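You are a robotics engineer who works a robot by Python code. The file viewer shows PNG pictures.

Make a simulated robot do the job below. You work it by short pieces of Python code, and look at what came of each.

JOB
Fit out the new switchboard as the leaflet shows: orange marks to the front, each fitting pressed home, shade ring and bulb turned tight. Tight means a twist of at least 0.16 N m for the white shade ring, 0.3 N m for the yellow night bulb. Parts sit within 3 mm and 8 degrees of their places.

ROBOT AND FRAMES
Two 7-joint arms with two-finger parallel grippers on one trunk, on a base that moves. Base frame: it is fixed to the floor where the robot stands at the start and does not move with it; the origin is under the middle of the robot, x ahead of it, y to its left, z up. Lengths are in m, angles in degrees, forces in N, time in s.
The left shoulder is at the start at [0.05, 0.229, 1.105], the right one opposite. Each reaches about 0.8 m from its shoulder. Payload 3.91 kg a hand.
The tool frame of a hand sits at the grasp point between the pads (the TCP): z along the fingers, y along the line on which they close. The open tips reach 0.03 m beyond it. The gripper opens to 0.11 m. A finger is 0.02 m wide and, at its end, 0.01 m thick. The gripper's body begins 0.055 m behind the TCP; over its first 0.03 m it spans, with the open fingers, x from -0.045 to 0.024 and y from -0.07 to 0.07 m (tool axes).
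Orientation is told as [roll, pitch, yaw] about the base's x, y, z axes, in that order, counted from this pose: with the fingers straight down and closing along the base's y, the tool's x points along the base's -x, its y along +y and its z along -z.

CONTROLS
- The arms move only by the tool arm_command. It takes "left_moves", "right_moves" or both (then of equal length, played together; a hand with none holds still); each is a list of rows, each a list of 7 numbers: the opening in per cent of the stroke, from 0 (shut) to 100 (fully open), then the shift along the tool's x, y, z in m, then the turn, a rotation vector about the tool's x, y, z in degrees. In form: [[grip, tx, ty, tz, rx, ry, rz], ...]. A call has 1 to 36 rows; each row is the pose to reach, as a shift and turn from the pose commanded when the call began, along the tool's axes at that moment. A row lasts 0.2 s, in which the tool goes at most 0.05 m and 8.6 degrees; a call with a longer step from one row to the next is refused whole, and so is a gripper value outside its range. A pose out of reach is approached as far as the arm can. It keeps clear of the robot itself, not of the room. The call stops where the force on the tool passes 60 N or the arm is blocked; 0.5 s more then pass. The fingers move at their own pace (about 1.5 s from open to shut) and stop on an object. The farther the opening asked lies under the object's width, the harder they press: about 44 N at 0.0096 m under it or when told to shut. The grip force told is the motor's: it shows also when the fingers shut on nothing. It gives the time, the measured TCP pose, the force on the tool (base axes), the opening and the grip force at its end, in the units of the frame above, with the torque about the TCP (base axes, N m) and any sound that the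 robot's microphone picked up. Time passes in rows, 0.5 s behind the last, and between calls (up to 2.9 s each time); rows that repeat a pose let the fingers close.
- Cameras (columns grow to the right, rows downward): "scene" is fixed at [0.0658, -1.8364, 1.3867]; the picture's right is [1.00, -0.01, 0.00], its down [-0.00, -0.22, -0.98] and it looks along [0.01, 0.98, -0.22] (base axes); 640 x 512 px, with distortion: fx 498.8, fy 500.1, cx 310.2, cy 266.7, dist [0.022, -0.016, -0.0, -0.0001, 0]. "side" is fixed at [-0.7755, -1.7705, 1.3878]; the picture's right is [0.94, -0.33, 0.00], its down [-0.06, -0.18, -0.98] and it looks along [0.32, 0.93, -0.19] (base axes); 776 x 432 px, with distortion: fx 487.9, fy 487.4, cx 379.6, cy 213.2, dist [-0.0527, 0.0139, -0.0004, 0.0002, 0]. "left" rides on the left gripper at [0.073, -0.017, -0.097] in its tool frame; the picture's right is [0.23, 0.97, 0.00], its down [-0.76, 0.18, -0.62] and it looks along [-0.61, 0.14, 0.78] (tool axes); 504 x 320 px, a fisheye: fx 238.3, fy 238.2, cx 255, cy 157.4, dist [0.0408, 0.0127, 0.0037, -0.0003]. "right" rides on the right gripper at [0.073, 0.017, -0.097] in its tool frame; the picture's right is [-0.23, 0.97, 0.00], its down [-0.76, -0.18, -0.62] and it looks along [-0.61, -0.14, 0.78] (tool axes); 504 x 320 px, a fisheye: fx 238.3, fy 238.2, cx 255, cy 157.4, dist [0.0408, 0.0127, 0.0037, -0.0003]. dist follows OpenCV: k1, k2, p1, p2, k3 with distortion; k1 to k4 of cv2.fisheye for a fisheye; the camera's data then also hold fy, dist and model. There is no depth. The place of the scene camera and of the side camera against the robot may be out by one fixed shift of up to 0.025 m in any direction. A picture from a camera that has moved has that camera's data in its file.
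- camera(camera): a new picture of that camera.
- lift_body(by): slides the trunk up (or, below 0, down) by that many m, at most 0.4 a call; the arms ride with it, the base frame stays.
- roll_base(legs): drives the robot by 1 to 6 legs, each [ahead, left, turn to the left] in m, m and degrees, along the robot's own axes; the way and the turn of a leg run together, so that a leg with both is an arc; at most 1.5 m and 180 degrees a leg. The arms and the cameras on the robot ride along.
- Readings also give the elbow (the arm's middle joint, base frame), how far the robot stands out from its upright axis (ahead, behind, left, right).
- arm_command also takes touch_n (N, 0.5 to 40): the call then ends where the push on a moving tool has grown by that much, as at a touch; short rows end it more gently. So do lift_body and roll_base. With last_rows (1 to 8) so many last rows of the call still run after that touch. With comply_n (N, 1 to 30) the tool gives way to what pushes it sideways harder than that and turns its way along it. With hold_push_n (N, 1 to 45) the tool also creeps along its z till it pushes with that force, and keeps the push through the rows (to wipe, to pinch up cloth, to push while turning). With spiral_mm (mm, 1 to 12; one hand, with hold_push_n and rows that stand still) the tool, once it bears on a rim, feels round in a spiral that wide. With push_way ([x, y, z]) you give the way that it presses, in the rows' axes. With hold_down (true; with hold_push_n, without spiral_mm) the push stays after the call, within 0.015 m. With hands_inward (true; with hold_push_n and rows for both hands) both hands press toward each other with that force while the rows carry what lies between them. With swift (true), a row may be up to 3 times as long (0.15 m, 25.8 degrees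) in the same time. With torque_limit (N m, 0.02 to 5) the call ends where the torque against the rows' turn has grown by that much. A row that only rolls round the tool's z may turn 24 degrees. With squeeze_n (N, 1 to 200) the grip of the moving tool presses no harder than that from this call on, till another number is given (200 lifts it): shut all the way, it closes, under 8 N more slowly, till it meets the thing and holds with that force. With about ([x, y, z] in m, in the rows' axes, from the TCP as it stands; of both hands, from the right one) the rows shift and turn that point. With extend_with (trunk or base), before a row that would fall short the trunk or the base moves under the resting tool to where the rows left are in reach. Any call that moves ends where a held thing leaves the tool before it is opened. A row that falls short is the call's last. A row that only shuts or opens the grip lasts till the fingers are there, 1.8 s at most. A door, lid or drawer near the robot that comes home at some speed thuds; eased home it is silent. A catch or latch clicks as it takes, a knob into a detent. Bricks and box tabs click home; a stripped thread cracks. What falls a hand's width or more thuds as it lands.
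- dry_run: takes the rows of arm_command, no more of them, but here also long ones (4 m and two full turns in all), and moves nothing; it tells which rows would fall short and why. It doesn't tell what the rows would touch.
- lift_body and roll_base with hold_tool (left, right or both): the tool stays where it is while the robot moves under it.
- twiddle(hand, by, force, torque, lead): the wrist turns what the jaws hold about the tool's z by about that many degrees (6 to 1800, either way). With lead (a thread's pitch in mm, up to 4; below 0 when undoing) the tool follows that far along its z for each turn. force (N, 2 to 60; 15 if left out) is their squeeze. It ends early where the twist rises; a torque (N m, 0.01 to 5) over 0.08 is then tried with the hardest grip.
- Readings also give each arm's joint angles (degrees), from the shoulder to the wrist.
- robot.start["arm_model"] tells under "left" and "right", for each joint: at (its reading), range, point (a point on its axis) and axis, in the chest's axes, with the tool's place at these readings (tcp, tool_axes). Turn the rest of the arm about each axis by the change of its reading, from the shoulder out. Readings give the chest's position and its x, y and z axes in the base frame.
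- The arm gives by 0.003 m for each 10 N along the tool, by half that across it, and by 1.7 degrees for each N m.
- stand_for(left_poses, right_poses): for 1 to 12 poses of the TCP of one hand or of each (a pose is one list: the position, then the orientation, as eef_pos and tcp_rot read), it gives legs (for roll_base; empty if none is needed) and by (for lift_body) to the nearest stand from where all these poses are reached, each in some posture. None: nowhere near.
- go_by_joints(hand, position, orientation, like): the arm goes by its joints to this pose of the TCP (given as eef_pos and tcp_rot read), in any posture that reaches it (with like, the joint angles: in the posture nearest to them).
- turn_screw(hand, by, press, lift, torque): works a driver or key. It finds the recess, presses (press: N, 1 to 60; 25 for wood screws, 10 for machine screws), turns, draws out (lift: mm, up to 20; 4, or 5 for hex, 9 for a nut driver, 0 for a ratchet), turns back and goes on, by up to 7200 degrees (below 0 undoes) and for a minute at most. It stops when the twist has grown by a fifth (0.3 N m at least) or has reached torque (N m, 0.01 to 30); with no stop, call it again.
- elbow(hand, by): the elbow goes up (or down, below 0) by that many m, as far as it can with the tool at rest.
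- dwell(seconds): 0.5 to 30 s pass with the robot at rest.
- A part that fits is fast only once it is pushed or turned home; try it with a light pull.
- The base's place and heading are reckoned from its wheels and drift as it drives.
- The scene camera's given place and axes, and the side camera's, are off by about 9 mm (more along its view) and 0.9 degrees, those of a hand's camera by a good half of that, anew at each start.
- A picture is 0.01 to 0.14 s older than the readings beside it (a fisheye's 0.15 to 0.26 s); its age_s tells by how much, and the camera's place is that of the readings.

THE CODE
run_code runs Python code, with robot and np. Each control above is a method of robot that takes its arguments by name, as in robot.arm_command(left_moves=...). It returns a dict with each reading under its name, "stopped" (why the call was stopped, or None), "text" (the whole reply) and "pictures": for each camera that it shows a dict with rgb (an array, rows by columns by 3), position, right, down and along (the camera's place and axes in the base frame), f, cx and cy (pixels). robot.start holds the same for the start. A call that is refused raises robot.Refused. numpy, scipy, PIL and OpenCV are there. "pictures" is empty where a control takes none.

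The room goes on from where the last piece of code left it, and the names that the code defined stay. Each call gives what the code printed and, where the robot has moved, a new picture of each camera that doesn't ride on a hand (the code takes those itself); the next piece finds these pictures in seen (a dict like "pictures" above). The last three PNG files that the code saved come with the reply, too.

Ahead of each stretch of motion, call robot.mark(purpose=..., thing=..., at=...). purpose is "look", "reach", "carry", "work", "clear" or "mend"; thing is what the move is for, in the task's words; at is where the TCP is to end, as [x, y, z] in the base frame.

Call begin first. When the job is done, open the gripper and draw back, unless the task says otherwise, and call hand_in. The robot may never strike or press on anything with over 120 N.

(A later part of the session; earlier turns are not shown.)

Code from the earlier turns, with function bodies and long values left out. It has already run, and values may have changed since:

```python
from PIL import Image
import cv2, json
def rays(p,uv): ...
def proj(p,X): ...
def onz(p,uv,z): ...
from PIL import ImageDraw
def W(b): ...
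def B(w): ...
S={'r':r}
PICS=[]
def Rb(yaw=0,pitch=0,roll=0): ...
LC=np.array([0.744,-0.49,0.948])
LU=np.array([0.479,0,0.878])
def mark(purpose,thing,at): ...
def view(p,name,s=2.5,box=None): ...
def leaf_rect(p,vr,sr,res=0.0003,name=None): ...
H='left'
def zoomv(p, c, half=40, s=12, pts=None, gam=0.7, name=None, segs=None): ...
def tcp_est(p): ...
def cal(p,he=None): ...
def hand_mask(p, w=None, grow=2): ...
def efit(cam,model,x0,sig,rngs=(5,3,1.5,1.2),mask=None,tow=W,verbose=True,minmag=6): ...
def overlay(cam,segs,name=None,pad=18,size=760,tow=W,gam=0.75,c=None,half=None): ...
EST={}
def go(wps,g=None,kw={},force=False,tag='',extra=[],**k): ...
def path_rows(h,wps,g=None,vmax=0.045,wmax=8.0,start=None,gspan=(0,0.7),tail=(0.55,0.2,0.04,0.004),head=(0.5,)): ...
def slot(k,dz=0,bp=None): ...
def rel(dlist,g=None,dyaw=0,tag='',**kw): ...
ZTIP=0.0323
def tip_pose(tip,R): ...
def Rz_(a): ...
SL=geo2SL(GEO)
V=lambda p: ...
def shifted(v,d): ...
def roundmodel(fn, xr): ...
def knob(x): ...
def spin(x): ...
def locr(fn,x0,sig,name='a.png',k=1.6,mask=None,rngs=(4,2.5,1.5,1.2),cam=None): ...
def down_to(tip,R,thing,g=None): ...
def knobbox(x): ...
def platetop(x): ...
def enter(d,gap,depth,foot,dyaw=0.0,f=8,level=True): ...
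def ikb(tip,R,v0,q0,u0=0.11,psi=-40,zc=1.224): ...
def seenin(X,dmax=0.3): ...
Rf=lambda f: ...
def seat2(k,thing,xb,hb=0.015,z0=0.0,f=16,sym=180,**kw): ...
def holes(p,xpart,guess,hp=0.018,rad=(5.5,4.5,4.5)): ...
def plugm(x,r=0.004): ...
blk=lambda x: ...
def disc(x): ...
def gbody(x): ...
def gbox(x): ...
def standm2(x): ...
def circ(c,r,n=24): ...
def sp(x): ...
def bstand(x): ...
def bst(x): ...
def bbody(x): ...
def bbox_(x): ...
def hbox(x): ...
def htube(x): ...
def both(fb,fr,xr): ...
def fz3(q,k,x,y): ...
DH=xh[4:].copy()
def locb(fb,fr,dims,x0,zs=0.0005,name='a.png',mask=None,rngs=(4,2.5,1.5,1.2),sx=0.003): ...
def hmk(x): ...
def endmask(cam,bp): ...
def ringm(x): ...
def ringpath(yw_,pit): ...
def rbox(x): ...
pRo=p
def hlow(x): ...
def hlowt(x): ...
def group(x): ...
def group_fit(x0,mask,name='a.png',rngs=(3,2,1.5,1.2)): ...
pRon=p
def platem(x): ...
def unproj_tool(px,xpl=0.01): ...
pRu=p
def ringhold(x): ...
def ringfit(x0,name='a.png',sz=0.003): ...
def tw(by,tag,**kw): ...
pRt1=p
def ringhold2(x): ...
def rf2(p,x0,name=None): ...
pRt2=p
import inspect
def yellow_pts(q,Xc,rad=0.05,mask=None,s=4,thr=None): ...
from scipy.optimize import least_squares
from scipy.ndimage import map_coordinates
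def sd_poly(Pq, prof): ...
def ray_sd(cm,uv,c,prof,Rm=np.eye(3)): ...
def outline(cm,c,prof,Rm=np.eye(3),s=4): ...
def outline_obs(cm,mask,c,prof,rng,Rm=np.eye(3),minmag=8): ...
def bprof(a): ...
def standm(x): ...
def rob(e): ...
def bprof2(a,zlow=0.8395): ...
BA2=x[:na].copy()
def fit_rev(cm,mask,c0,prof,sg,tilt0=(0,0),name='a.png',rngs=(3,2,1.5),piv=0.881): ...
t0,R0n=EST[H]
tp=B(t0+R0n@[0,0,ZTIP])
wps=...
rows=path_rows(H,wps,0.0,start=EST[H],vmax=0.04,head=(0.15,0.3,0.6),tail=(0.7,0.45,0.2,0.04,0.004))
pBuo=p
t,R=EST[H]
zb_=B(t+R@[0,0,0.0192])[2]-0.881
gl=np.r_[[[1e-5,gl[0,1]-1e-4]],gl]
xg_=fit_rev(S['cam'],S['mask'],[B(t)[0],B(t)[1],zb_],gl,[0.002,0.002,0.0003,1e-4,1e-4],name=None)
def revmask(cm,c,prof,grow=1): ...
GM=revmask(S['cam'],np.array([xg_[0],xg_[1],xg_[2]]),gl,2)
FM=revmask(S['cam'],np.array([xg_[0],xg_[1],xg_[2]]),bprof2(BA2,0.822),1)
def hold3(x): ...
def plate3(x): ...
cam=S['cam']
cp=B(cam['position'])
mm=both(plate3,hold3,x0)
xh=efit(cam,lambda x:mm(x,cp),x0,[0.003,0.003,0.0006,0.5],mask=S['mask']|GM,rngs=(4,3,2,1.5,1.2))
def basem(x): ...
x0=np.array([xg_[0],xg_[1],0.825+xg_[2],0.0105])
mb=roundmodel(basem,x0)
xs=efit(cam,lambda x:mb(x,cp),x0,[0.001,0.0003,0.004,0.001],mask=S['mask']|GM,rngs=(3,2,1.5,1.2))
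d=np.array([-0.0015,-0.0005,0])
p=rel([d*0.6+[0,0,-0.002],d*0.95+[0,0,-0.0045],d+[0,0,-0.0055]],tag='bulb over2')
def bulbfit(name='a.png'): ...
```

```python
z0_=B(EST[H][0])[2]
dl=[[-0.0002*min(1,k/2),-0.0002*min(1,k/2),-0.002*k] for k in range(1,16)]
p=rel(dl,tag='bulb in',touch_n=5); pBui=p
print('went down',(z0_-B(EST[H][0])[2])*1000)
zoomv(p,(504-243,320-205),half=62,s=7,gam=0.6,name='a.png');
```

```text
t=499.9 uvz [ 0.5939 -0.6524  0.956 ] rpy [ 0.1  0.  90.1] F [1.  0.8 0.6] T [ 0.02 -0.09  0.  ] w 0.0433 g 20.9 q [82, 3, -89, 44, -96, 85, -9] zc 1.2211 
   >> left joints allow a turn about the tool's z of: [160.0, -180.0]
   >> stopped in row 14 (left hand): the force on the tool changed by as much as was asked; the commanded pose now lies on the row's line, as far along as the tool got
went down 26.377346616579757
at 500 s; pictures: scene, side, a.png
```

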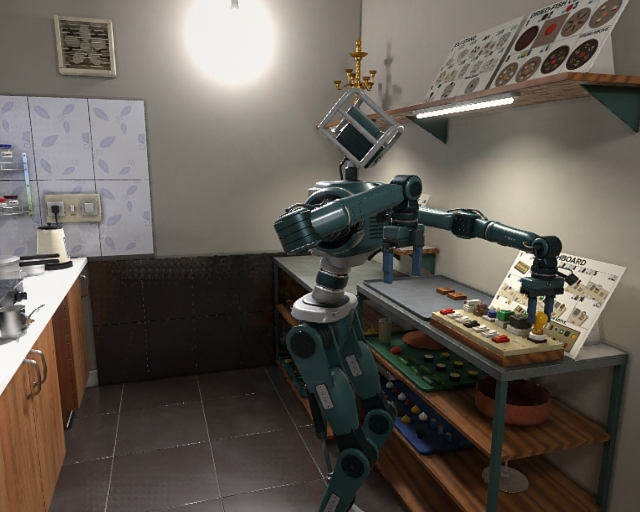

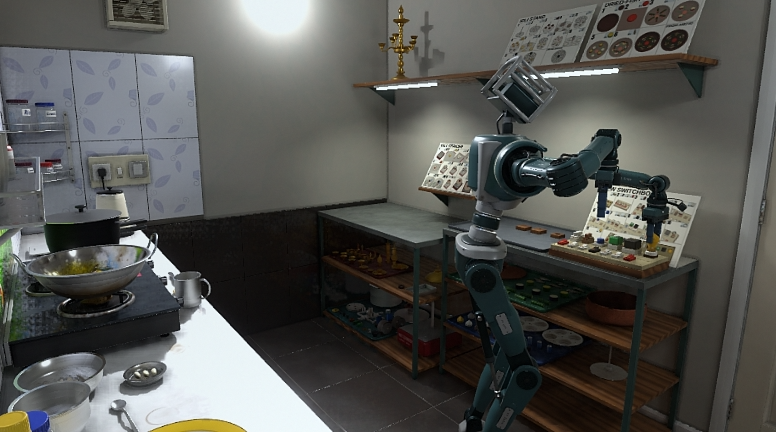

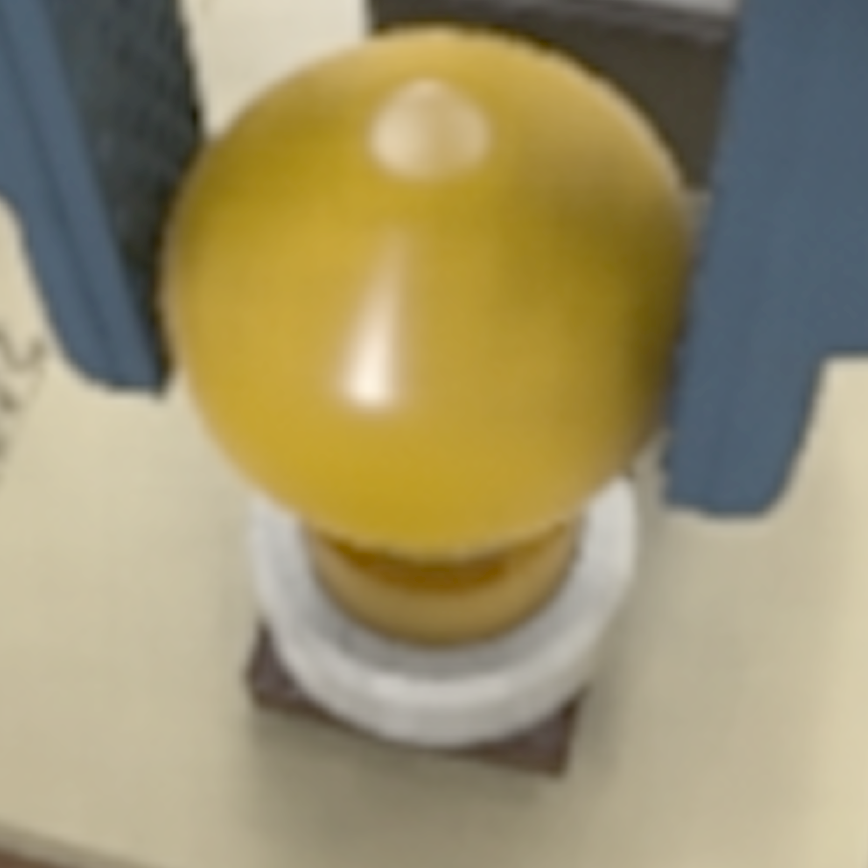

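```python
mark('work','yellow night bulb',EST[H][0]+np.array([0,0,-0.006]))
p=tw(1300,'bulb t1',force=15,torque=0.38,lead=2.4); pBut=p
print(S['r']['text'])
view(p,'b.png',2)
```

```text
t=513.6 uvz [ 0.5924 -0.6514  0.9559] rpy [ 0.2  0.2 89. ] F [-0.6 -0.3  0.7] T [0.   0.01 0.03] w 0.0654 g 0.0 q [82, 3, -89, 45, -96, 84, -10] zc 1.2211 
   >> fingers rolled: 41.0
   >> strokes: 2
   >> stopped: the twist at the wrist rose to the torque asked for
t: 513.6
left_eef_pos: [0.7434, -0.4728, 0.9563]
left_tcp_rot: [0.2, 0.2, 104.3]
left_force: [-0.5, -0.4, 0.7]
left_mean force: [-0.03, 0.0, -0.01]
left_ft_torque: [0.0, 0.01, 0.03]
left_gripper_width: 0.0654
left_grip_force: 0.0
left_joint angles: [81.7, 3.1, -89.0, 44.6, -96.0, 84.3, -9.5]
left_elbow: [0.6057, -0.2052, 1.1739]
right_eef_pos: [0.3026, -0.6544, 1.1287]
right_tcp_rot: [0.1, -0.3, -46.0]
right_force: [0.8, -0.1, 0.3]
right_mean force: [-0.11, -0.05, -0.03]
right_ft_torque: [-0.04, -0.01, 0.04]
right_gripper_width: 0.1096
right_grip_force: 0.1
right_joint angles: [102.9, 85.6, -78.5, 139.1, -70.8, 104.8, -102.4]
right_elbow: [0.0464, -0.7881, 1.2341]
trunk travel left (down, up): [-0.441, 0.062]
robot x, y, heading: [0.1841, -0.2605, -24.7]
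stands out: [0.679, 0.295, 0.295, 0.599]
chest position: [0.1876, -0.2622, 1.2211]
chest axes: [[0.9093, -0.4162, 0.0], [0.4162, 0.9093, 0.0], [0.0, 0.0, 1.0]]
stops so far: 1
fingers rolled: 41.0
strokes: 2
stopped: the twist at the wrist rose to the torque asked for
at 514 s; pictures: scene, side, b.png
```

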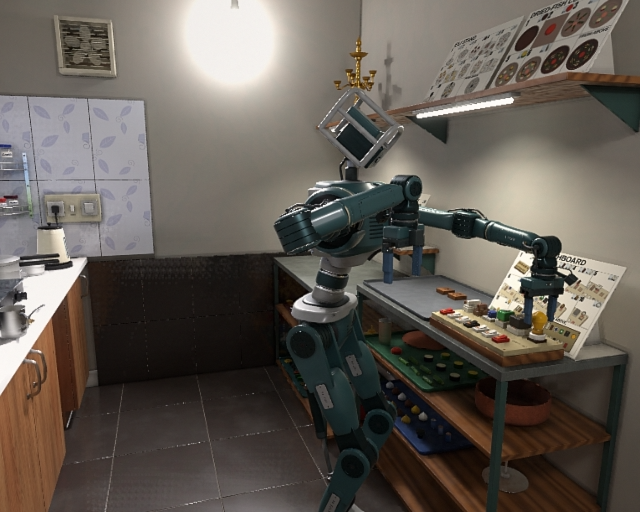

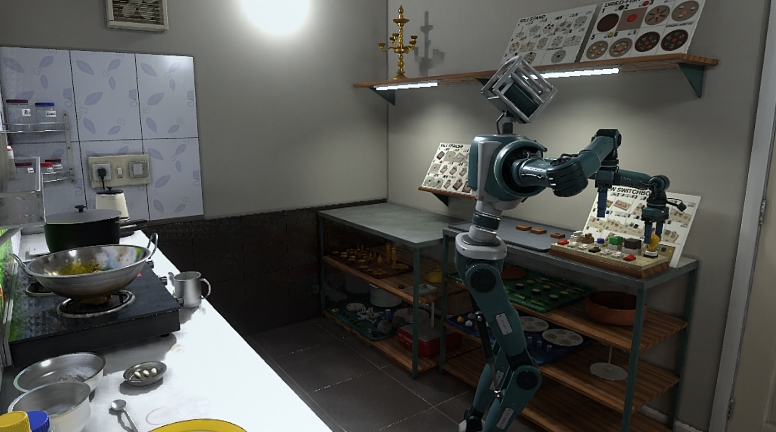

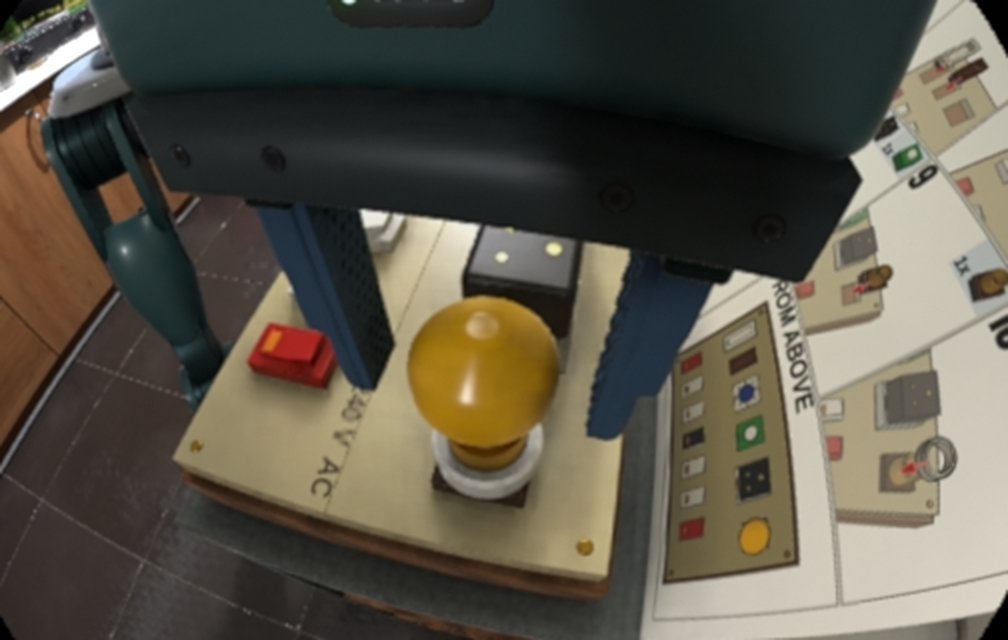

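```python
def bulbpose(p,name='a.png'):
    cam=cal(p); mk=hand_mask(p); t,R=tcp_est(p); zb_=B(t+R@[0,0,0.0192])[2]-0.881
    xg_=fit_rev(cam,mk,[B(t)[0],B(t)[1],zb_],gl,[0.002,0.002,0.002,1e-4,1e-4],name=None)
    GM=revmask(cam,np.array([xg_[0],xg_[1],xg_[2]]),gl,2); cp=B(cam['position']); x0=np.array([B(t)[0],B(t)[1],0.8677,-0.6]); mm=both(plate3,lambda x:hold3(x)[:4],x0)
    xh=efit(cam,lambda x:mm(x,cp),x0,[0.003,0.003,0.0003,1],mask=mk|GM,rngs=(4,3,2,1.5,1.2))
    xc_=fit_rev(cam,mk,[xh[0],xh[1],xg_[2]],gl,[0.002,1e-5,0.004,1e-4,1e-4],name=None)
    if name:
        O=outline(cam,xg_[:3],gl)[0]; L=[proj(cam,W(np.linspace(a,b,6))) for a,b in mm(xh,cp)]; zoomv(cam,(504-242,320-198),half=62,s=7,segs=L+[O],name=name)
    print('band - holder',((np.array([xg_[0],xg_[1],0.881+xg_[2]])-xh[:3])*1000).round(2),'if concentric',((np.array([xc_[0],xc_[1],0.881+xc_[2]])-xh[:3])*1000).round(2))
bulbpose(pBui,None); bulbpose(pBut,'a.png')
# depth of the tube's black floor, from the earlier views into it
for q,xx in ((pRt1,None),(pRt2,None),(pRu,None)):
    xr=rf2(q,np.r_[B(tcp_est(q)[0])[:2],0.8677,-0.5,0,0,{id(pRt1):0.0124,id(pRt2):0.009,id(pRu):0.0141}[id(q)]]); cam=cal(q); cp=B(cam['position'])
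    a=np.arctan2(cp[1]-xr[1],cp[0]-xr[0])+np.pi; zs=np.arange(0.004,0.0354,0.001)
    X=np.c_[np.full(len(zs),xr[0]+0.0112*np.cos(a)),np.full(len(zs),xr[1]+0.0112*np.sin(a)),xr[2]+zs]; uv=proj(cam,W(X))
    print([(int(round(z*1000)),int(v)) for z,v in zip(zs,map_coordinates(q['rgb'][...,0].astype(float),[uv[:,1],uv[:,0]],order=1))])
```

```text
fit [ 0.5943 -0.6521  0.056   0.      0.    ] n 90 rms px 0.36
fit [ 0.5937 -0.6517  0.8682 -0.4398] n 77 rms 0.42 per edge 
fit [ 0.5942 -0.6517  0.0555  0.      0.    ] n 90 rms px 0.38
band - holder [ 0.57 -0.36 68.75] if concentric [ 0.49 -0.   68.25]
fit [ 0.5925 -0.6521  0.0556  0.     -0.    ] n 139 rms px 0.41
fit [ 0.5923 -0.6517  0.8681 -0.2884] n 75 rms 0.44 per edge 
fit [ 0.5923 -0.6517  0.055   0.      0.    ] n 140 rms px 0.47
band - holder [ 0.21 -0.45 68.46] if concentric [ 0.06 -0.   67.85]
fit [ 0.5938 -0.6521  0.8673 -0.6572  0.      0.      0.0124] n 178 rms 0.31 per edge 
[(4, 9), (5, 8), (6, 8), (7, 9), (8, 12), (9, 22), (10, 32), (11, 41), (12, 49), (13, 55), (14, 62), (15, 65), (16, 67), (17, 69), (18, 71), (19, 71), (20, 73), (21, 74), (22, 73), (23, 69), (24, 65), (25, 62), (26, 63), (27, 66), (28, 68), (29, 68), (30, 70), (31, 72), (32, 78), (33, 80), (34, 85), (35, 140)]
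fit [ 0.5923 -0.6507  0.8687 -1.1677  0.      0.      0.0087] n 175 rms 0.33 per edge 
[(4, 3), (5, 3), (6, 3), (7, 3), (8, 6), (9, 17), (10, 32), (11, 46), (12, 55), (13, 60), (14, 65), (15, 68), (16, 71), (17, 74), (18, 76), (19, 77), (20, 79), (21, 81), (22, 81), (23, 77), (24, 72), (25, 68), (26, 68), (27, 69), (28, 71), (29, 73), (30, 74), (31, 75), (32, 78), (33, 84), (34, 91), (35, 95)]
fit [ 0.5932 -0.651   0.8682 -0.7386  0.      0.      0.0142] n 181 rms 0.34 per edge 
[(4, 8), (5, 8), (6, 8), (7, 8), (8, 11), (9, 19), (10, 30), (11, 39), (12, 47), (13, 53), (14, 59), (15, 63), (16, 66), (17, 67), (18, 69), (19, 70), (20, 71), (21, 73), (22, 73), (23, 69), (24, 63), (25, 60), (26, 60), (27, 61), (28, 62), (29, 65), (30, 65), (31, 68), (32, 74), (33, 79), (34, 76), (35, 117)]
at 514 s; pictures: a.png
```

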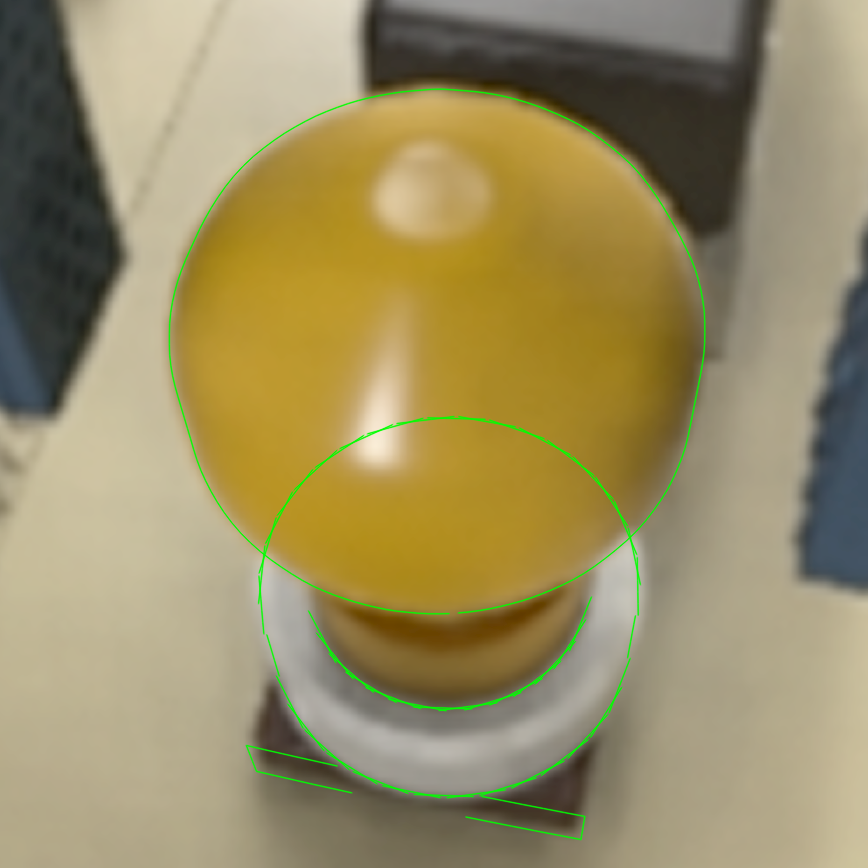

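```python
# best stored views of the leaflet's lower-left panels
for X in ([0.70,-0.36,0.865],[0.70,-0.48,0.865]):
    L=seenin(np.array(X),0.26); print(X); [print('  ',l) for l in sorted(L,key=lambda l:l[3])[:10]]
```

```text
[0.7, -0.36, 0.865]
   (191, 'low', [20.0, 63.0], 0.175, [0.57, -0.32, 0.97])
   (192, 'grip', [20.0, 62.0], 0.175, [0.57, -0.32, 0.97])
   (190, 'holder hover', [73.0, 39.0], 0.211, [0.57, -0.32, 1.03])
   (72, 'black hover', [108.0, 165.0], 0.257, [0.72, -0.14, 0.99])
[0.7, -0.48, 0.865]
   (172, 'regrip low', [111.0, 129.0], 0.191, [0.61, -0.58, 1.0])
   (173, 'grip', [111.0, 129.0], 0.191, [0.61, -0.58, 1.0])
   (174, 'push', [109.0, 130.0], 0.191, [0.61, -0.58, 1.0])
   (175, 'pull', [109.0, 130.0], 0.191, [0.61, -0.58, 1.0])
   (176, 'pull', [109.0, 130.0], 0.191, [0.61, -0.58, 1.0])
   (169, 'spiral', [125.0, 112.0], 0.208, [0.61, -0.58, 1.03])
   (171, 'in', [126.0, 113.0], 0.208, [0.61, -0.58, 1.02])
   (177, 'grip', [124.0, 114.0], 0.209, [0.61, -0.58, 1.02])
   (180, 'push', [125.0, 114.0], 0.209, [0.61, -0.58, 1.02])
   (181, 'pull', [125.0, 114.0], 0.209, [0.61, -0.58, 1.02])
at 514 s; pictures: none, as the robot has not moved
```

```python
print(LC,LU)
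def lr(i,vr,sr,res): 
    return leaf_rect(cal(PICS[i]),vr,sr,res)
s0=(0.82-LC[2])/LU[2]; print(s0)
a=lr(172,(-0.60,-0.28),(s0,s0+0.13),0.00025); b=lr(191,(-0.60,-0.28),(s0,s0+0.13),0.00025); 
Image.fromarray(np.vstack([a,b])).save('a.png')
a=lr(169,(-0.60,-0.28),(s0,s0+0.13),0.00025); b=lr(72,(-0.60,-0.28),(s0,s0+0.13),0.00025); 
Image.fromarray(np.vstack([a,b])).save('b.png')
```

```text
[ 0.744 -0.49   0.948] [0.479 0.    0.878]
-0.14578587699316628
at 514 s; pictures: a.png, b.png
```

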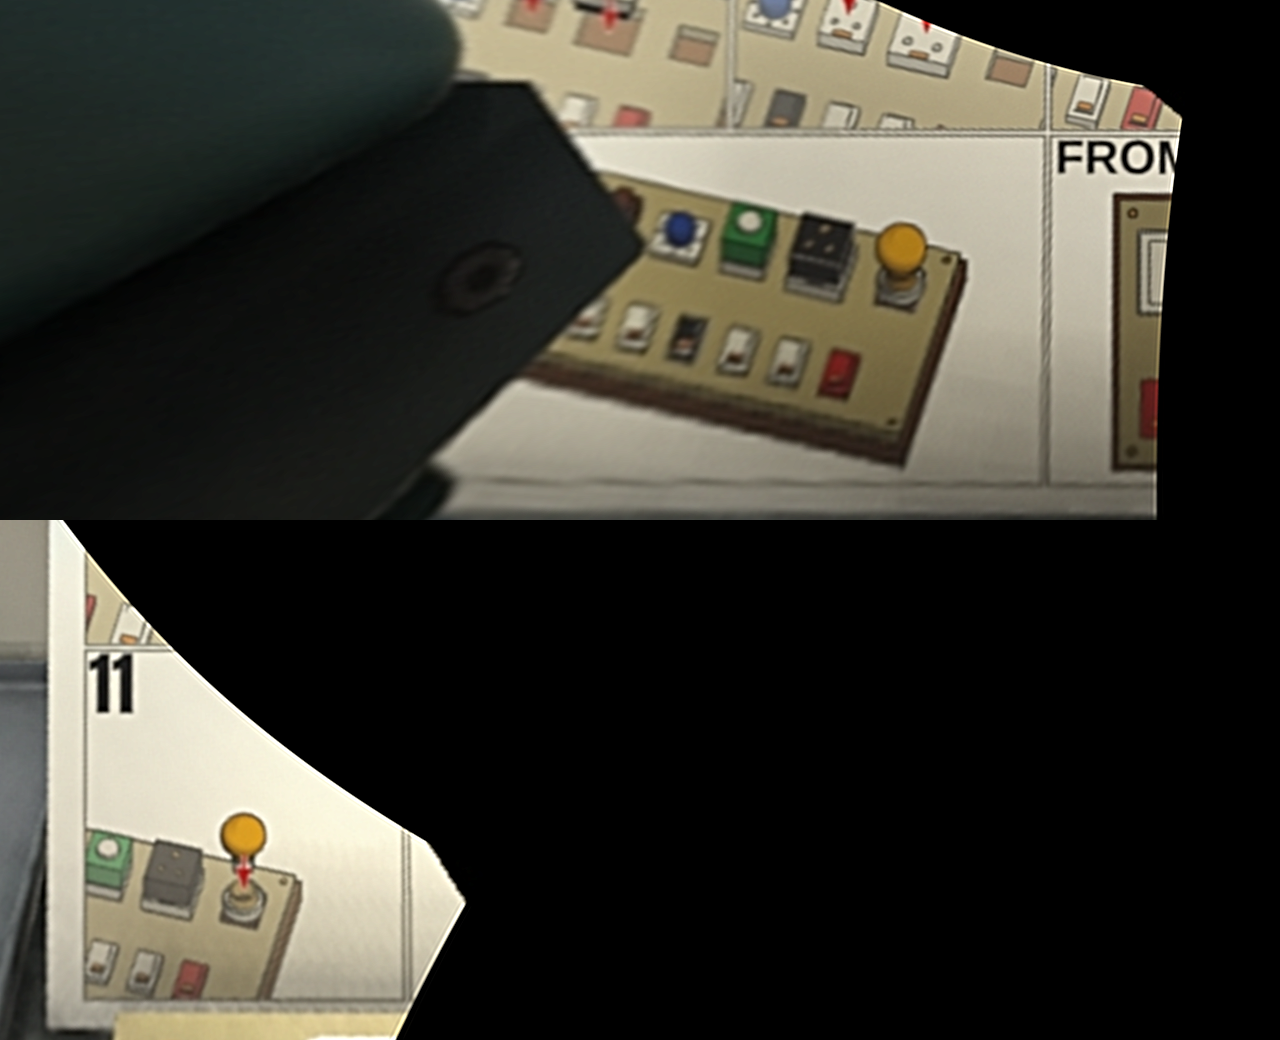

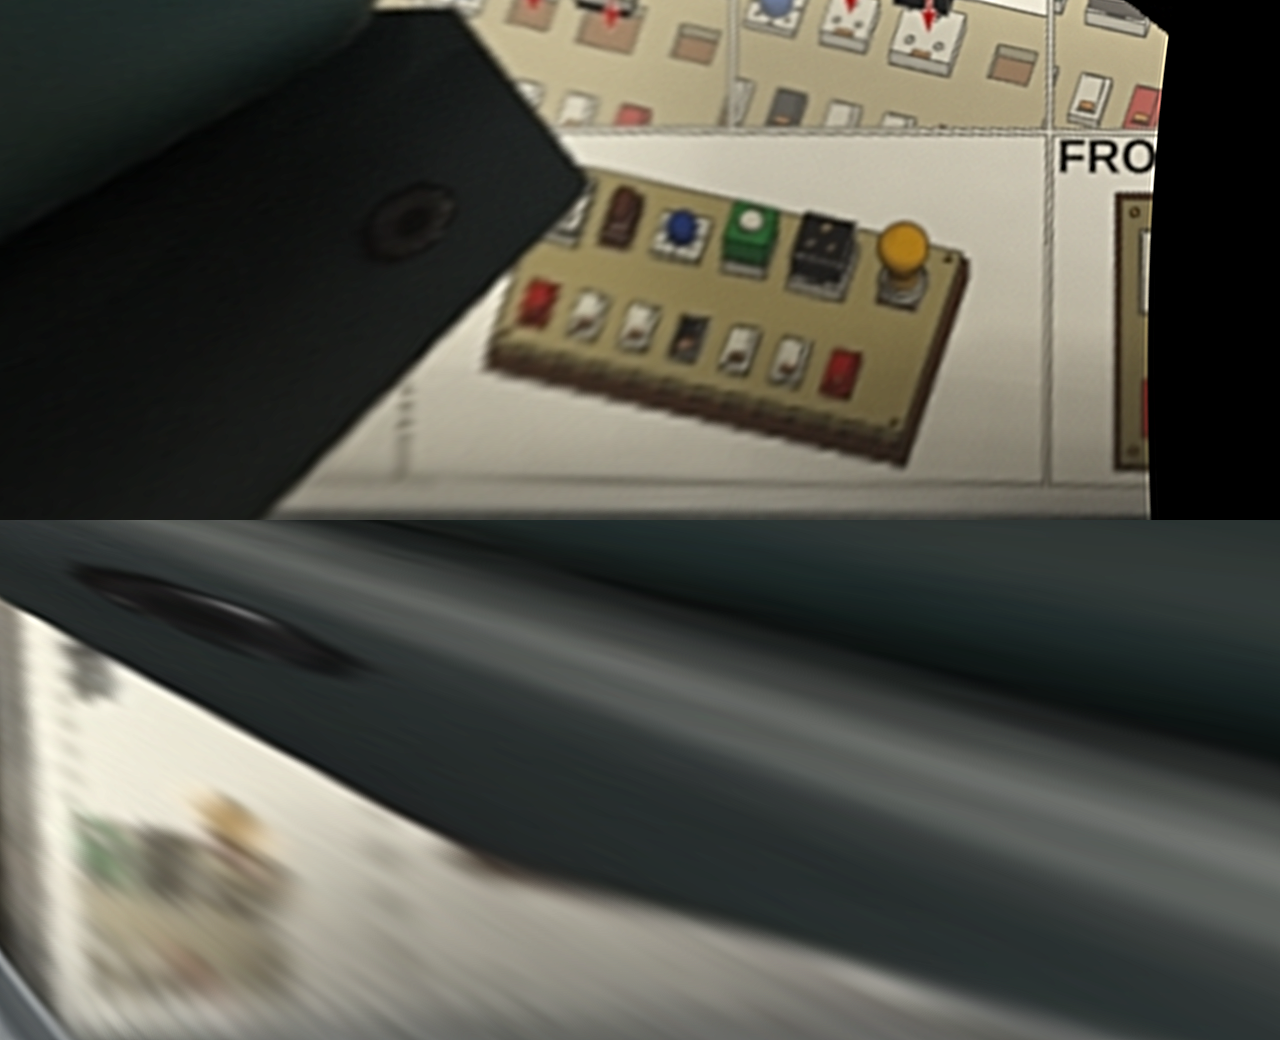

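```python
def lr2(i,vr,sr,res):
    p=cal(PICS[i]); vs=np.arange(vr[1],vr[0],-res); ss=np.arange(sr[1],sr[0],-res); Sg,V_=np.meshgrid(ss,vs,indexing='ij')
    X=LC+Sg.ravel()[:,None]*LU; X[:,1]=V_.ravel(); uv=proj(p,W(X)).astype(np.float32)
    return cv2.remap(p['rgb'],uv[:,0].reshape(V_.shape),uv[:,1].reshape(V_.shape),cv2.INTER_LANCZOS4)
vr=(-0.535,-0.395); sr=(s0+0.008,s0+0.095); res_=0.0001
ref=lr2(180,vr,sr,res_); acc=[ref.astype(np.float32)]; g0=cv2.cvtColor(ref,cv2.COLOR_RGB2GRAY).astype(np.float32)
mk=np.zeros(g0.shape,np.uint8); mk[60:-40,420:-30]=1
for i in (169,171,172,174,175,177,181):
    m=lr2(i,vr,sr,res_); g=cv2.cvtColor(m,cv2.COLOR_RGB2GRAY).astype(np.float32); Wm=np.eye(2,3,dtype=np.float32)
    try:
        cc,Wm=cv2.findTransformECC(g0,g,Wm,cv2.MOTION_AFFINE,(3,100,1e-6),mk,5); print(i,round(cc,4),Wm.round(3).ravel())
        acc.append(cv2.warpAffine(m,Wm,g0.shape[::-1],flags=cv2.INTER_CUBIC|cv2.WARP_INVERSE_MAP).astype(np.float32))
    except Exception as e: print(i,'fail')
LFI=np.mean(acc,0); m=cv2.addWeighted(LFI,1.7,cv2.GaussianBlur(LFI,(0,0),8),-0.7,0); m=(255*(np.clip(m,0,255)/255)**0.7).astype(np.uint8)
im=Image.fromarray(m); dr=ImageDraw.Draw(im)
for xx in range(0,m.shape[1],100): dr.text((xx,0),str(xx),fill=(0,0,255)); dr.line([(xx,10),(xx,18)],fill=(0,0,255))
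for yy in range(0,m.shape[0],100): dr.text((0,yy),str(yy),fill=(0,255,255))
im.save('a.png'); print(SL); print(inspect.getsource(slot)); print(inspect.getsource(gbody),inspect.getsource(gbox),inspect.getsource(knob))
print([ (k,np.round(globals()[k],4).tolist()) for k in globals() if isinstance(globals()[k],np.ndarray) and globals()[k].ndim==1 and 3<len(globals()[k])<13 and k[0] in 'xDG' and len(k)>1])
```

```text
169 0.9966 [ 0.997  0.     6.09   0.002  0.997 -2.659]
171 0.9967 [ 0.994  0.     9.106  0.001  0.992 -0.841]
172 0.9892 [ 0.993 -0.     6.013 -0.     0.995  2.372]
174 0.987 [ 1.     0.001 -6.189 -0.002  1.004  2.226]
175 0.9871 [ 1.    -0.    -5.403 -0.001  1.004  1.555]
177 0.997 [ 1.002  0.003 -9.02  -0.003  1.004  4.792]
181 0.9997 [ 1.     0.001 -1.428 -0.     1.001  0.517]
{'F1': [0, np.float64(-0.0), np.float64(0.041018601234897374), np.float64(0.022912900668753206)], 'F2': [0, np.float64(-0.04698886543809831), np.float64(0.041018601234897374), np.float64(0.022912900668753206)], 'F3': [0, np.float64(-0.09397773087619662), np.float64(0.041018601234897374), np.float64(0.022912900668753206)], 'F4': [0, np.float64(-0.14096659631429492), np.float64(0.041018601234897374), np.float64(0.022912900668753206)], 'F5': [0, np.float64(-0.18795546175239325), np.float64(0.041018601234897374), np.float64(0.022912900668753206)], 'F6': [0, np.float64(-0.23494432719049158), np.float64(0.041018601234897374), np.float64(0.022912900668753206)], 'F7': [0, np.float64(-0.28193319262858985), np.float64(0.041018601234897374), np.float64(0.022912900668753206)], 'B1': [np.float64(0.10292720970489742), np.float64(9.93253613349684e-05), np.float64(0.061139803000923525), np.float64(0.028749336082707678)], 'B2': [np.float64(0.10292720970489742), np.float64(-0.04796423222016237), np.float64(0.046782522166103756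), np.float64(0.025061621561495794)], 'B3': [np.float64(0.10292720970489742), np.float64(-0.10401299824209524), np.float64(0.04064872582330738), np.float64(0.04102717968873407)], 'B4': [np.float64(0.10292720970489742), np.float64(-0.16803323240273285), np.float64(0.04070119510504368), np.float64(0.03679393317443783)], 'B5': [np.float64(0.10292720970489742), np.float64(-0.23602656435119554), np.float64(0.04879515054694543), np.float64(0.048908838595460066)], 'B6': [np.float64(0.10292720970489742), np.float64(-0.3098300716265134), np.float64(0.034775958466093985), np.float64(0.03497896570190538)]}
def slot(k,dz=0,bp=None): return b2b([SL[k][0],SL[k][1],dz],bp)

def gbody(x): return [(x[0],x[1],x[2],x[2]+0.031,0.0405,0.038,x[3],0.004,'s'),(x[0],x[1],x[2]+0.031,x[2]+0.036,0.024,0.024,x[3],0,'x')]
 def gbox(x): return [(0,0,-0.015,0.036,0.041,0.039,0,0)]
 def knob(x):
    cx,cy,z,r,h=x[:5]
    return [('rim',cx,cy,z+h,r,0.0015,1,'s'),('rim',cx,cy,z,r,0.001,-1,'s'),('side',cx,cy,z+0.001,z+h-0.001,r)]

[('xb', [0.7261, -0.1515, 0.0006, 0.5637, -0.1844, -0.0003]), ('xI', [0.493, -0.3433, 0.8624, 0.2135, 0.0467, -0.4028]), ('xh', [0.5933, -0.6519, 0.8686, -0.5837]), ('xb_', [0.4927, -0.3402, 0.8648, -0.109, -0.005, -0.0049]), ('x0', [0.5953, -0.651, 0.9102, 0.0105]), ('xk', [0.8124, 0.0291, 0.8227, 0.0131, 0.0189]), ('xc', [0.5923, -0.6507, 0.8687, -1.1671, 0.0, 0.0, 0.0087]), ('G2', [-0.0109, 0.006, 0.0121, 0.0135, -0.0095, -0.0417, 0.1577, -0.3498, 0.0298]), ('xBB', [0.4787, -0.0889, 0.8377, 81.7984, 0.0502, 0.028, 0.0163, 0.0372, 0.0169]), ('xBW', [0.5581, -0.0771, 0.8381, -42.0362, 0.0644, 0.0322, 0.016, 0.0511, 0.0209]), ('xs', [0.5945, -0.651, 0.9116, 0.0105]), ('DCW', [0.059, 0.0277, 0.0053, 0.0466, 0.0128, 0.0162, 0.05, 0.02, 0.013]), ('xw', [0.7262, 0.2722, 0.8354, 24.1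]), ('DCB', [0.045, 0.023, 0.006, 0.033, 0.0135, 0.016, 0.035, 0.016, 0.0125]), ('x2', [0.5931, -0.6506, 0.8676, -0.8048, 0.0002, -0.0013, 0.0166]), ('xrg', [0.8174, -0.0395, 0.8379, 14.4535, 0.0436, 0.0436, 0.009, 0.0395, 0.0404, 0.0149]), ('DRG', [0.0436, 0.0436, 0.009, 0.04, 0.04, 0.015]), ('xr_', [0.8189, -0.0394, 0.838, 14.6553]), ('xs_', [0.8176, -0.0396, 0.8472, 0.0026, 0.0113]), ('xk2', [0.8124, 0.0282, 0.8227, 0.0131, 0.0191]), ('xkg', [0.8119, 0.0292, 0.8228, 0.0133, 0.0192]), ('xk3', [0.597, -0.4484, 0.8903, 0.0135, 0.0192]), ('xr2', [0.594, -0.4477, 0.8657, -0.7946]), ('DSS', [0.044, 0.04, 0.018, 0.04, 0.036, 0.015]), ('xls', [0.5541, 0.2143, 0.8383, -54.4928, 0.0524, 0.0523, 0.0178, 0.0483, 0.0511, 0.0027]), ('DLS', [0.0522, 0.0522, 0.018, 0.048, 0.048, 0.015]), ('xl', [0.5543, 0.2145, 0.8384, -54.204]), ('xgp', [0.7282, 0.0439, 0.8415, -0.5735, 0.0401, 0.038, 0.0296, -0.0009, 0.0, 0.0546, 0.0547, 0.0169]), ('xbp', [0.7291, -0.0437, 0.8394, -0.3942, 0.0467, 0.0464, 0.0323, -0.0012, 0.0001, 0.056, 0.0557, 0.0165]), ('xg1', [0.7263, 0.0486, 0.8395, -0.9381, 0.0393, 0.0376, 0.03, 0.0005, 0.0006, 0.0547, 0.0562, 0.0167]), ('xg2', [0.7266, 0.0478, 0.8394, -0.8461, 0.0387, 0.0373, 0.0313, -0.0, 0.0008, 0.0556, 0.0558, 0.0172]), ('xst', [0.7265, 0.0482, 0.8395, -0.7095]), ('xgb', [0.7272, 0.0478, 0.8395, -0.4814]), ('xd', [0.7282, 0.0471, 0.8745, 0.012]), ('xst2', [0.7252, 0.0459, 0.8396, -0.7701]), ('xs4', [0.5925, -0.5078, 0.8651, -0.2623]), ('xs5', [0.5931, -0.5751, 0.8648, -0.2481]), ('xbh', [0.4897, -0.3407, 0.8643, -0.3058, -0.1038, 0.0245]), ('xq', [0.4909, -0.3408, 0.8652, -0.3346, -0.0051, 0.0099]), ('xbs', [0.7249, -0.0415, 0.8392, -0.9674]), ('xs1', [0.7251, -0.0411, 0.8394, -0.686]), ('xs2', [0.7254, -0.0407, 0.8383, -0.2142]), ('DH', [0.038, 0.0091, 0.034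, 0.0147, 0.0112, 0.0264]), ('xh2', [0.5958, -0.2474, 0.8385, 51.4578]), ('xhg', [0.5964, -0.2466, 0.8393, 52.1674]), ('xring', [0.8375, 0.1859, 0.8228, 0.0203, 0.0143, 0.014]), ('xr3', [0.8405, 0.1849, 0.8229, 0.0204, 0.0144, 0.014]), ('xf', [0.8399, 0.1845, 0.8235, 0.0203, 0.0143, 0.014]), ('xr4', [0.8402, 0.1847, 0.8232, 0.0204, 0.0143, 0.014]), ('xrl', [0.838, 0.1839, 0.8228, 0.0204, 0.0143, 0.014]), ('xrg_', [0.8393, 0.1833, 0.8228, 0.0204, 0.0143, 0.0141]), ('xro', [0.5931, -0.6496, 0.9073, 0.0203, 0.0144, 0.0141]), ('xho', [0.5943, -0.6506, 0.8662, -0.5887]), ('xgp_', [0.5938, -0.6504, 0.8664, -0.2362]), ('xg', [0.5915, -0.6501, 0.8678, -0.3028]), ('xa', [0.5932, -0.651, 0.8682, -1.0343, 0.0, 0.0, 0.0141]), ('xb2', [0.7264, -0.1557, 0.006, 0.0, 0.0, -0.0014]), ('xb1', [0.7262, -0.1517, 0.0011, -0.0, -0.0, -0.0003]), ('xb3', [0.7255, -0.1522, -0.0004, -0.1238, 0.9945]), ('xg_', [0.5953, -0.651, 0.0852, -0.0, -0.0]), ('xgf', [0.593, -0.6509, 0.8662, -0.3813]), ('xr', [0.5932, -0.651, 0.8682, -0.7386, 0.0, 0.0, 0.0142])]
at 514 s; pictures: a.png
```

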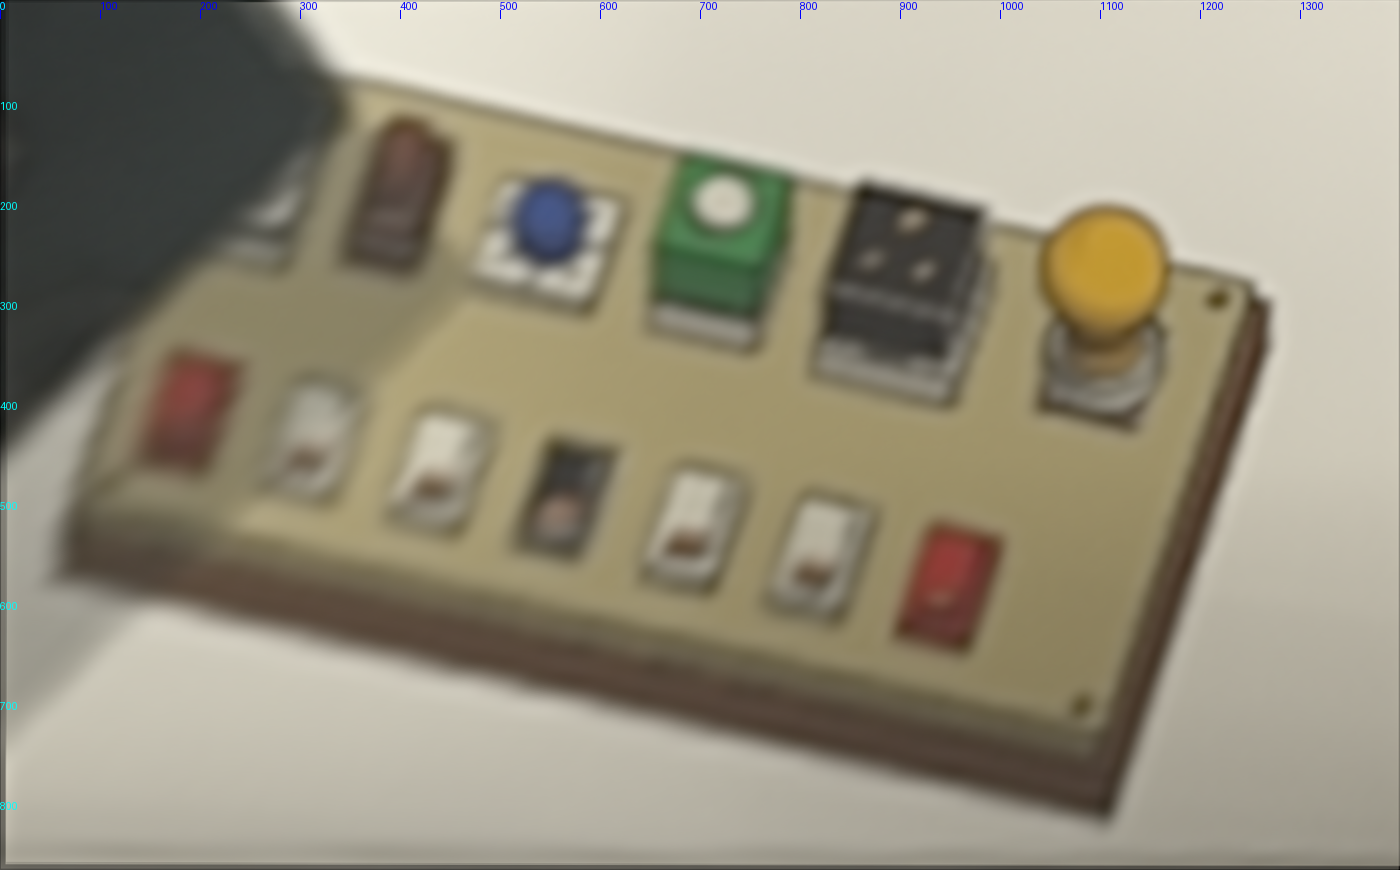

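```python
def cen(img,c,r,score,frac=0.5):
    a=img.astype(float); sc=score(a); yy,xx=np.mgrid[:a.shape[0],:a.shape[1]]; c=np.array(c,float)
    for _ in range(4):
        m=np.hypot(xx-c[0],yy-c[1])<=r; v=sc[m]; lo=np.percentile(v,15); hi=v.max(); w=np.clip(v-(lo+frac*0.6*(hi-lo)),0,None); c=np.array([(xx[m]*w).sum(),(yy[m]*w).sum()])/w.sum()
    return c
raw=lambda X,Y:np.array([503-X/2+0.25,319-Y/2+0.25])
lum=lambda a:a.mean(2); ylw=lambda a:(a[...,0]+a[...,1])/2-a[...,2]*0.6
# holder's place in each picture (to take out the pose scatter)
HO={'Ro':(pRo,[0.5938,-0.6504,0.8664]),'Ron':(pRon,[0.5934,-0.6518,0.8676]),'But':(pBut,[0.5923,-0.6517,0.8681]),'Buo':(pBuo,[0.5932,-0.6514,0.8674])}
for k,(q,h) in HO.items():
    S_=dict(S); S['cam']=cal(q); 
    mk=hand_mask(q)
    if k in('But','Buo'):
        t,R=tcp_est(q); mk=mk|revmask(cal(q),np.r_[B(t)[:2],B(t)[2]-0.0192-0.881],bprof2(BA2,0.822),2)
    g=group_fit(np.r_[h,-0.36],mk,name=None); HO[k]=(q,g[:3]); S.update(S_)
CM={k:shifted(V(q),-np.array(h))[0] for k,(q,h) in HO.items()}
obs={'pinB':{'Ro':(304,320),'Ron':(295,254),'But':(554,249),'Buo':(547,298)},'pinL':{'Ro':(252,340),'Ron':(239,271),'But':(483,229)},'pinR':{'Ro':(297,351),'Ron':(286,279),'But':(502,257),'Buo':(511,276)}}
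def trin(cams,uvs):
    A=np.zeros((3,3)); b=np.zeros(3)
    for c,uv in zip(cams,uvs):
        d=rays(c,np.array([uv]))[0]; M=np.eye(3)-np.outer(d,d); A+=M; b+=M@np.array(c['position'])
    X=np.linalg.solve(A,b); return B(X),[np.linalg.norm(proj(c,[X])[0]-uv).round(2) for c,uv in zip(cams,uvs)]
P3={}
for n,o in obs.items():
    ks=[k for k in o if not(n=='pinL' and k=='But')]
    uv=[cen(HO[k][0]['rgb'],raw(*o[k]),6,lambda a:a[...,0]) for k in ks]; X,e=trin([CM[k] for k in ks],uv); P3[n]=X; print(n,(X*1000).round(1),e)
for n,o in {'scB':{'But':(585,547),'Buo':(569,562)},'scF':{'But':(196,446),'Buo':(224,464)}}.items():
    for k in o:
        uv=cen(HO[k][0]['rgb'],raw(*o[k]),6,lambda a:-a[...,2]); X=B(onz(CM[k],np.array([uv]),0.0008)[0]); print(n,k,(X*1000).round(1)); P3[n]=X if n not in P3 else (P3[n]+X)/2
```

```text
fit [ 0.5938 -0.6505  0.8664 -0.243 ] n 314 rms 0.48 per edge 
fit [ 0.5934 -0.6518  0.8676 -0.2283] n 325 rms 0.53 per edge 
fit [ 0.5919 -0.6508  0.867  -0.2818] n 93 rms 0.49 per edge 
fit [ 0.593  -0.6509  0.8662 -0.3814] n 112 rms 0.52 per edge 
pinB [12.7 71.5 55.5] [np.float64(4.18), np.float64(4.75), np.float64(0.93), np.float64(0.55)]
pinL [-7.4 82.9 52. ] [np.float64(0.06), np.float64(0.07)]
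pinR [-6.1 67.9 53.6] [np.float64(5.76), np.float64(5.81), np.float64(4.19), np.float64(11.63)]
scB But [ 44.9 -30.8   0.8]
scB Buo [ 44.8 -30.5   0.8]
scF But [-133.9  -30.1    0.8]
scF Buo [-133.9  -29.9    0.8]
at 514 s; pictures: none, as the robot has not moved
```

```python
yl=lambda a:a[...,0]+a[...,1]-1.5*a[...,2]
ims=[]; UV={}
for k in HO:
    pts=[]
    for n,o in obs.items():
        if k in o and not(n=='pinL' and k=='But'):
            UV[n,k]=cen(HO[k][0]['rgb'],raw(*o[k]),5,yl); pts.append(UV[n,k])
    ims.append(zoomv(HO[k][0],np.mean(pts,0),half=40,s=5,pts=pts)[0])
Image.fromarray(np.hstack(ims)).save('a.png')
for n,o in obs.items():
    ks=[k for k in o if (n,k) in UV]; X,e=trin([CM[k] for k in ks],[UV[n,k] for k in ks]); P3[n]=X; print(n,(X*1000).round(1),e)
    for k in ks: print('    ',k,(B(onz(CM[k],np.array([UV[n,k]]),0.053)[0])*1000).round(1))
```

```text
pinB [12.7 72.6 54.3] [np.float64(2.86), np.float64(3.84), np.float64(0.81), np.float64(0.63)]
     Ro [10.8 72.1 53. ]
     Ron [22.6 79.8 53. ]
     But [13.1 73.4 53. ]
     Buo [12.8 73.  53. ]
pinL [-7.3 82.9 51.9] [np.float64(0.08), np.float64(0.09)]
     Ro [-8.7 81.6 53. ]
     Ron [-9.4 81.1 53. ]
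pinR [-6.2 67.8 53.5] [np.float64(5.77), np.float64(5.82), np.float64(4.19), np.float64(11.62)]
     Ro [-8.9 62.9 53. ]
     Ron [-9.4 62.5 53. ]
     But [-7.4 64.  53. ]
     Buo [-6.8 83.1 53. ]
at 514 s; pictures: a.png
```

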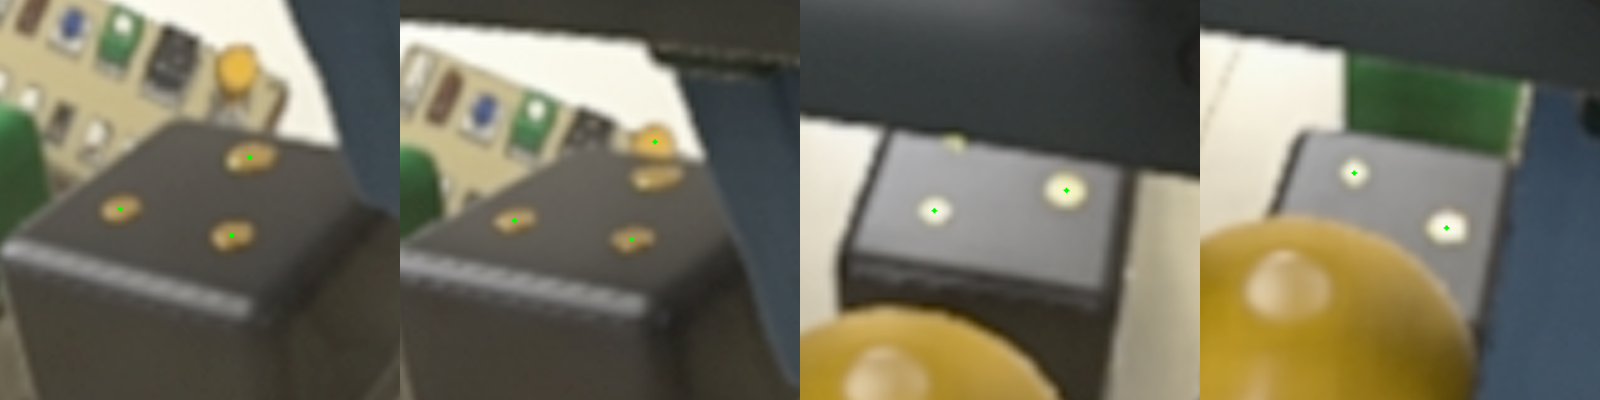

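```python
UV['pinL','Buo']=UV.pop(('pinR','Buo')); UV.pop(('pinB','Ron'))
for n in obs:
    ks=[k for k in HO if (n,k) in UV]; X,e=trin([CM[k] for k in ks],[UV[n,k] for k in ks]); P3[n]=X; print(n,(X*1000).round(1),e)
L2={'pinB':cen(LFI,(911,219),24,lambda a:a[...,0]),'pinL':cen(LFI,(871,258),20,lambda a:a[...,0]),'pinR':cen(LFI,(924,270),20,lambda a:a[...,0]),
    'scB':cen(LFI,(1217,298),20,lambda a:-a[...,1]),'scF':cen(LFI,(1082,704),18,lambda a:-a[...,1]),
    'F1':cen(LFI,(190,412),90,lambda a:a[...,0]-a[...,1]),'F7':cen(LFI,(948,588),90,lambda a:a[...,0]-a[...,1]),
    'knob':cen(LFI,(550,222),70,lambda a:a[...,2]-a[...,0]),'disc':cen(LFI,(722,201),42,lambda a:a[...,0])}
rs=lambda k,z:Rz_(-0.3)@np.array([SL[k][0]-SL['B6'][0],SL[k][1]-SL['B6'][1],z])
P3.update(F1=rs('F1',0.0065),F7=rs('F7',0.0065),knob=rs('B3',0.0205),disc=rs('B4',0.052))
wt=dict(pinB=1,pinL=1,pinR=1,scB=1,scF=1,F1=0.3,F7=0.3,knob=0.3,disc=0.3)
def oc(x,X):
    a,e=np.radians(x[:2]); M=np.array([[np.sin(a),-np.cos(a),0],[-np.cos(a)*np.sin(e),-np.sin(a)*np.sin(e),-np.cos(e)]])*x[2]
    M=np.array([[1,x[5]],[0,1+x[6]]])@M
    return np.array(X)@M.T+x[3:5]
ks=list(wt)
s=least_squares(lambda x:np.r_[np.concatenate([(oc(x,P3[k])-L2[k])*wt[k]/1.5 for k in ks]),x[5]/0.02,x[6]/0.02],[15.6,56,2790,1100,380,0,0],x_scale=[1,1,20,3,3,.01,.01]); xo=s.x
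print(xo.round(3)); [print(k,L2[k].round(1),(oc(xo,P3[k])-L2[k]).round(1)) for k in ks]
# bulb: upper outline of the yellow blob
ys=LFI[...,0]-LFI[...,2]; ths=np.radians(np.arange(-200,21,5)); c=np.array([1104,268.]); rr=np.arange(35,85,0.5); E=[]
for th in ths:
    Q=c+np.outer(rr,[np.cos(th),np.sin(th)]); v=map_coordinates(LFI.mean(2),[Q[:,1],Q[:,0]],order=1); k=v.argmin(); E.append(Q[k])
E=np.array(E); pr=bprof2(BA2)-[0,0.881]; tt=np.linspace(0,2*np.pi,180)
def hull(h):
    X=np.concatenate([np.c_[r*np.cos(tt),r*np.sin(tt),np.full(180,z+h)] for r,z in pr[5:]]); return cv2.convexHull(oc(xo,X).astype(np.float32))
def rs_(y): Hh=hull(y[0]/1000); return np.array([cv2.pointPolygonTest(Hh,(float(e[0]-y[2]),float(e[1])),True)+y[1] for e in E])
s=least_squares(rs_,[66.,1.,0.1],diff_step=1e-2,loss='soft_l1'); print('band height in leaflet (mm), outline, dx',s.x,np.std(s.fun))
m2=m.copy()
for h,col in ((s.x[0]/1000,(0,255,0)),): cv2.polylines(m2,[hull(h).astype(np.int32)],True,col,1)
for e in E: cv2.circle(m2,tuple(e.round().astype(int)),1,(255,0,0),-1)
for r,z in ((0.0203,0.009),(0.0203,0.023),(0.0147,0.0355)): cv2.polylines(m2,[oc(xo,np.c_[r*np.cos(tt),r*np.sin(tt),np.full(180,z)]).astype(np.int32)],True,(0,0,255),1)
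for z in (0,0.009): cv2.polylines(m2,[oc(xo,[[a*0.019,b*0.019,z] for a,b in((1,1),(1,-1),(-1,-1),(-1,1))]).astype(np.int32)],True,(255,0,255),1)
for z in (0,0.018): cv2.polylines(m2,[oc(xo,[rs('B5',z)+[a*0.026,b*0.026,0] for a,b in((1,1),(1,-1),(-1,-1),(-1,1))]).astype(np.int32)],True,(255,0,255),1)
Image.fromarray(cv2.resize(m2[150:470,780:1280],None,fx=2.5,fy=2.5,interpolation=cv2.INTER_CUBIC)).save('a.png')
```

```text
pinB [12.9 73.9 52. ] [np.float64(0.6), np.float64(0.53), np.float64(0.22)]
pinL [-6.9 83.5 51.8] [np.float64(0.46), np.float64(0.27), np.float64(0.52)]
pinR [-7.4 64.1 52.1] [np.float64(0.37), np.float64(0.45), np.float64(0.63)]
[  16.024   54.679 2798.801 1101.954  382.182    0.001    0.047]
pinB [914.5 208.8] [-1.4  6.9]
pinL [871.4 258.8] [ 0.4 -3.7]
pinR [923.2 270.4] [ 0.4 -1.7]
scB [1217.9  298.9] [ 1.1 -0.8]
scF [1079.9  709.7] [-0.2 -1.4]
F1 [188.4 395.5] [0.4 3.6]
F7 [947.3 568.9] [-1.  19.7]
knob [548.7 221.1] [  0.2 -12. ]
disc [723.  200.9] [-2.2 -2.1]
band height in leaflet (mm), outline, dx [62.008  -0.9096  3.1125] 1.5208649486065302
at 514 s; pictures: a.png
```

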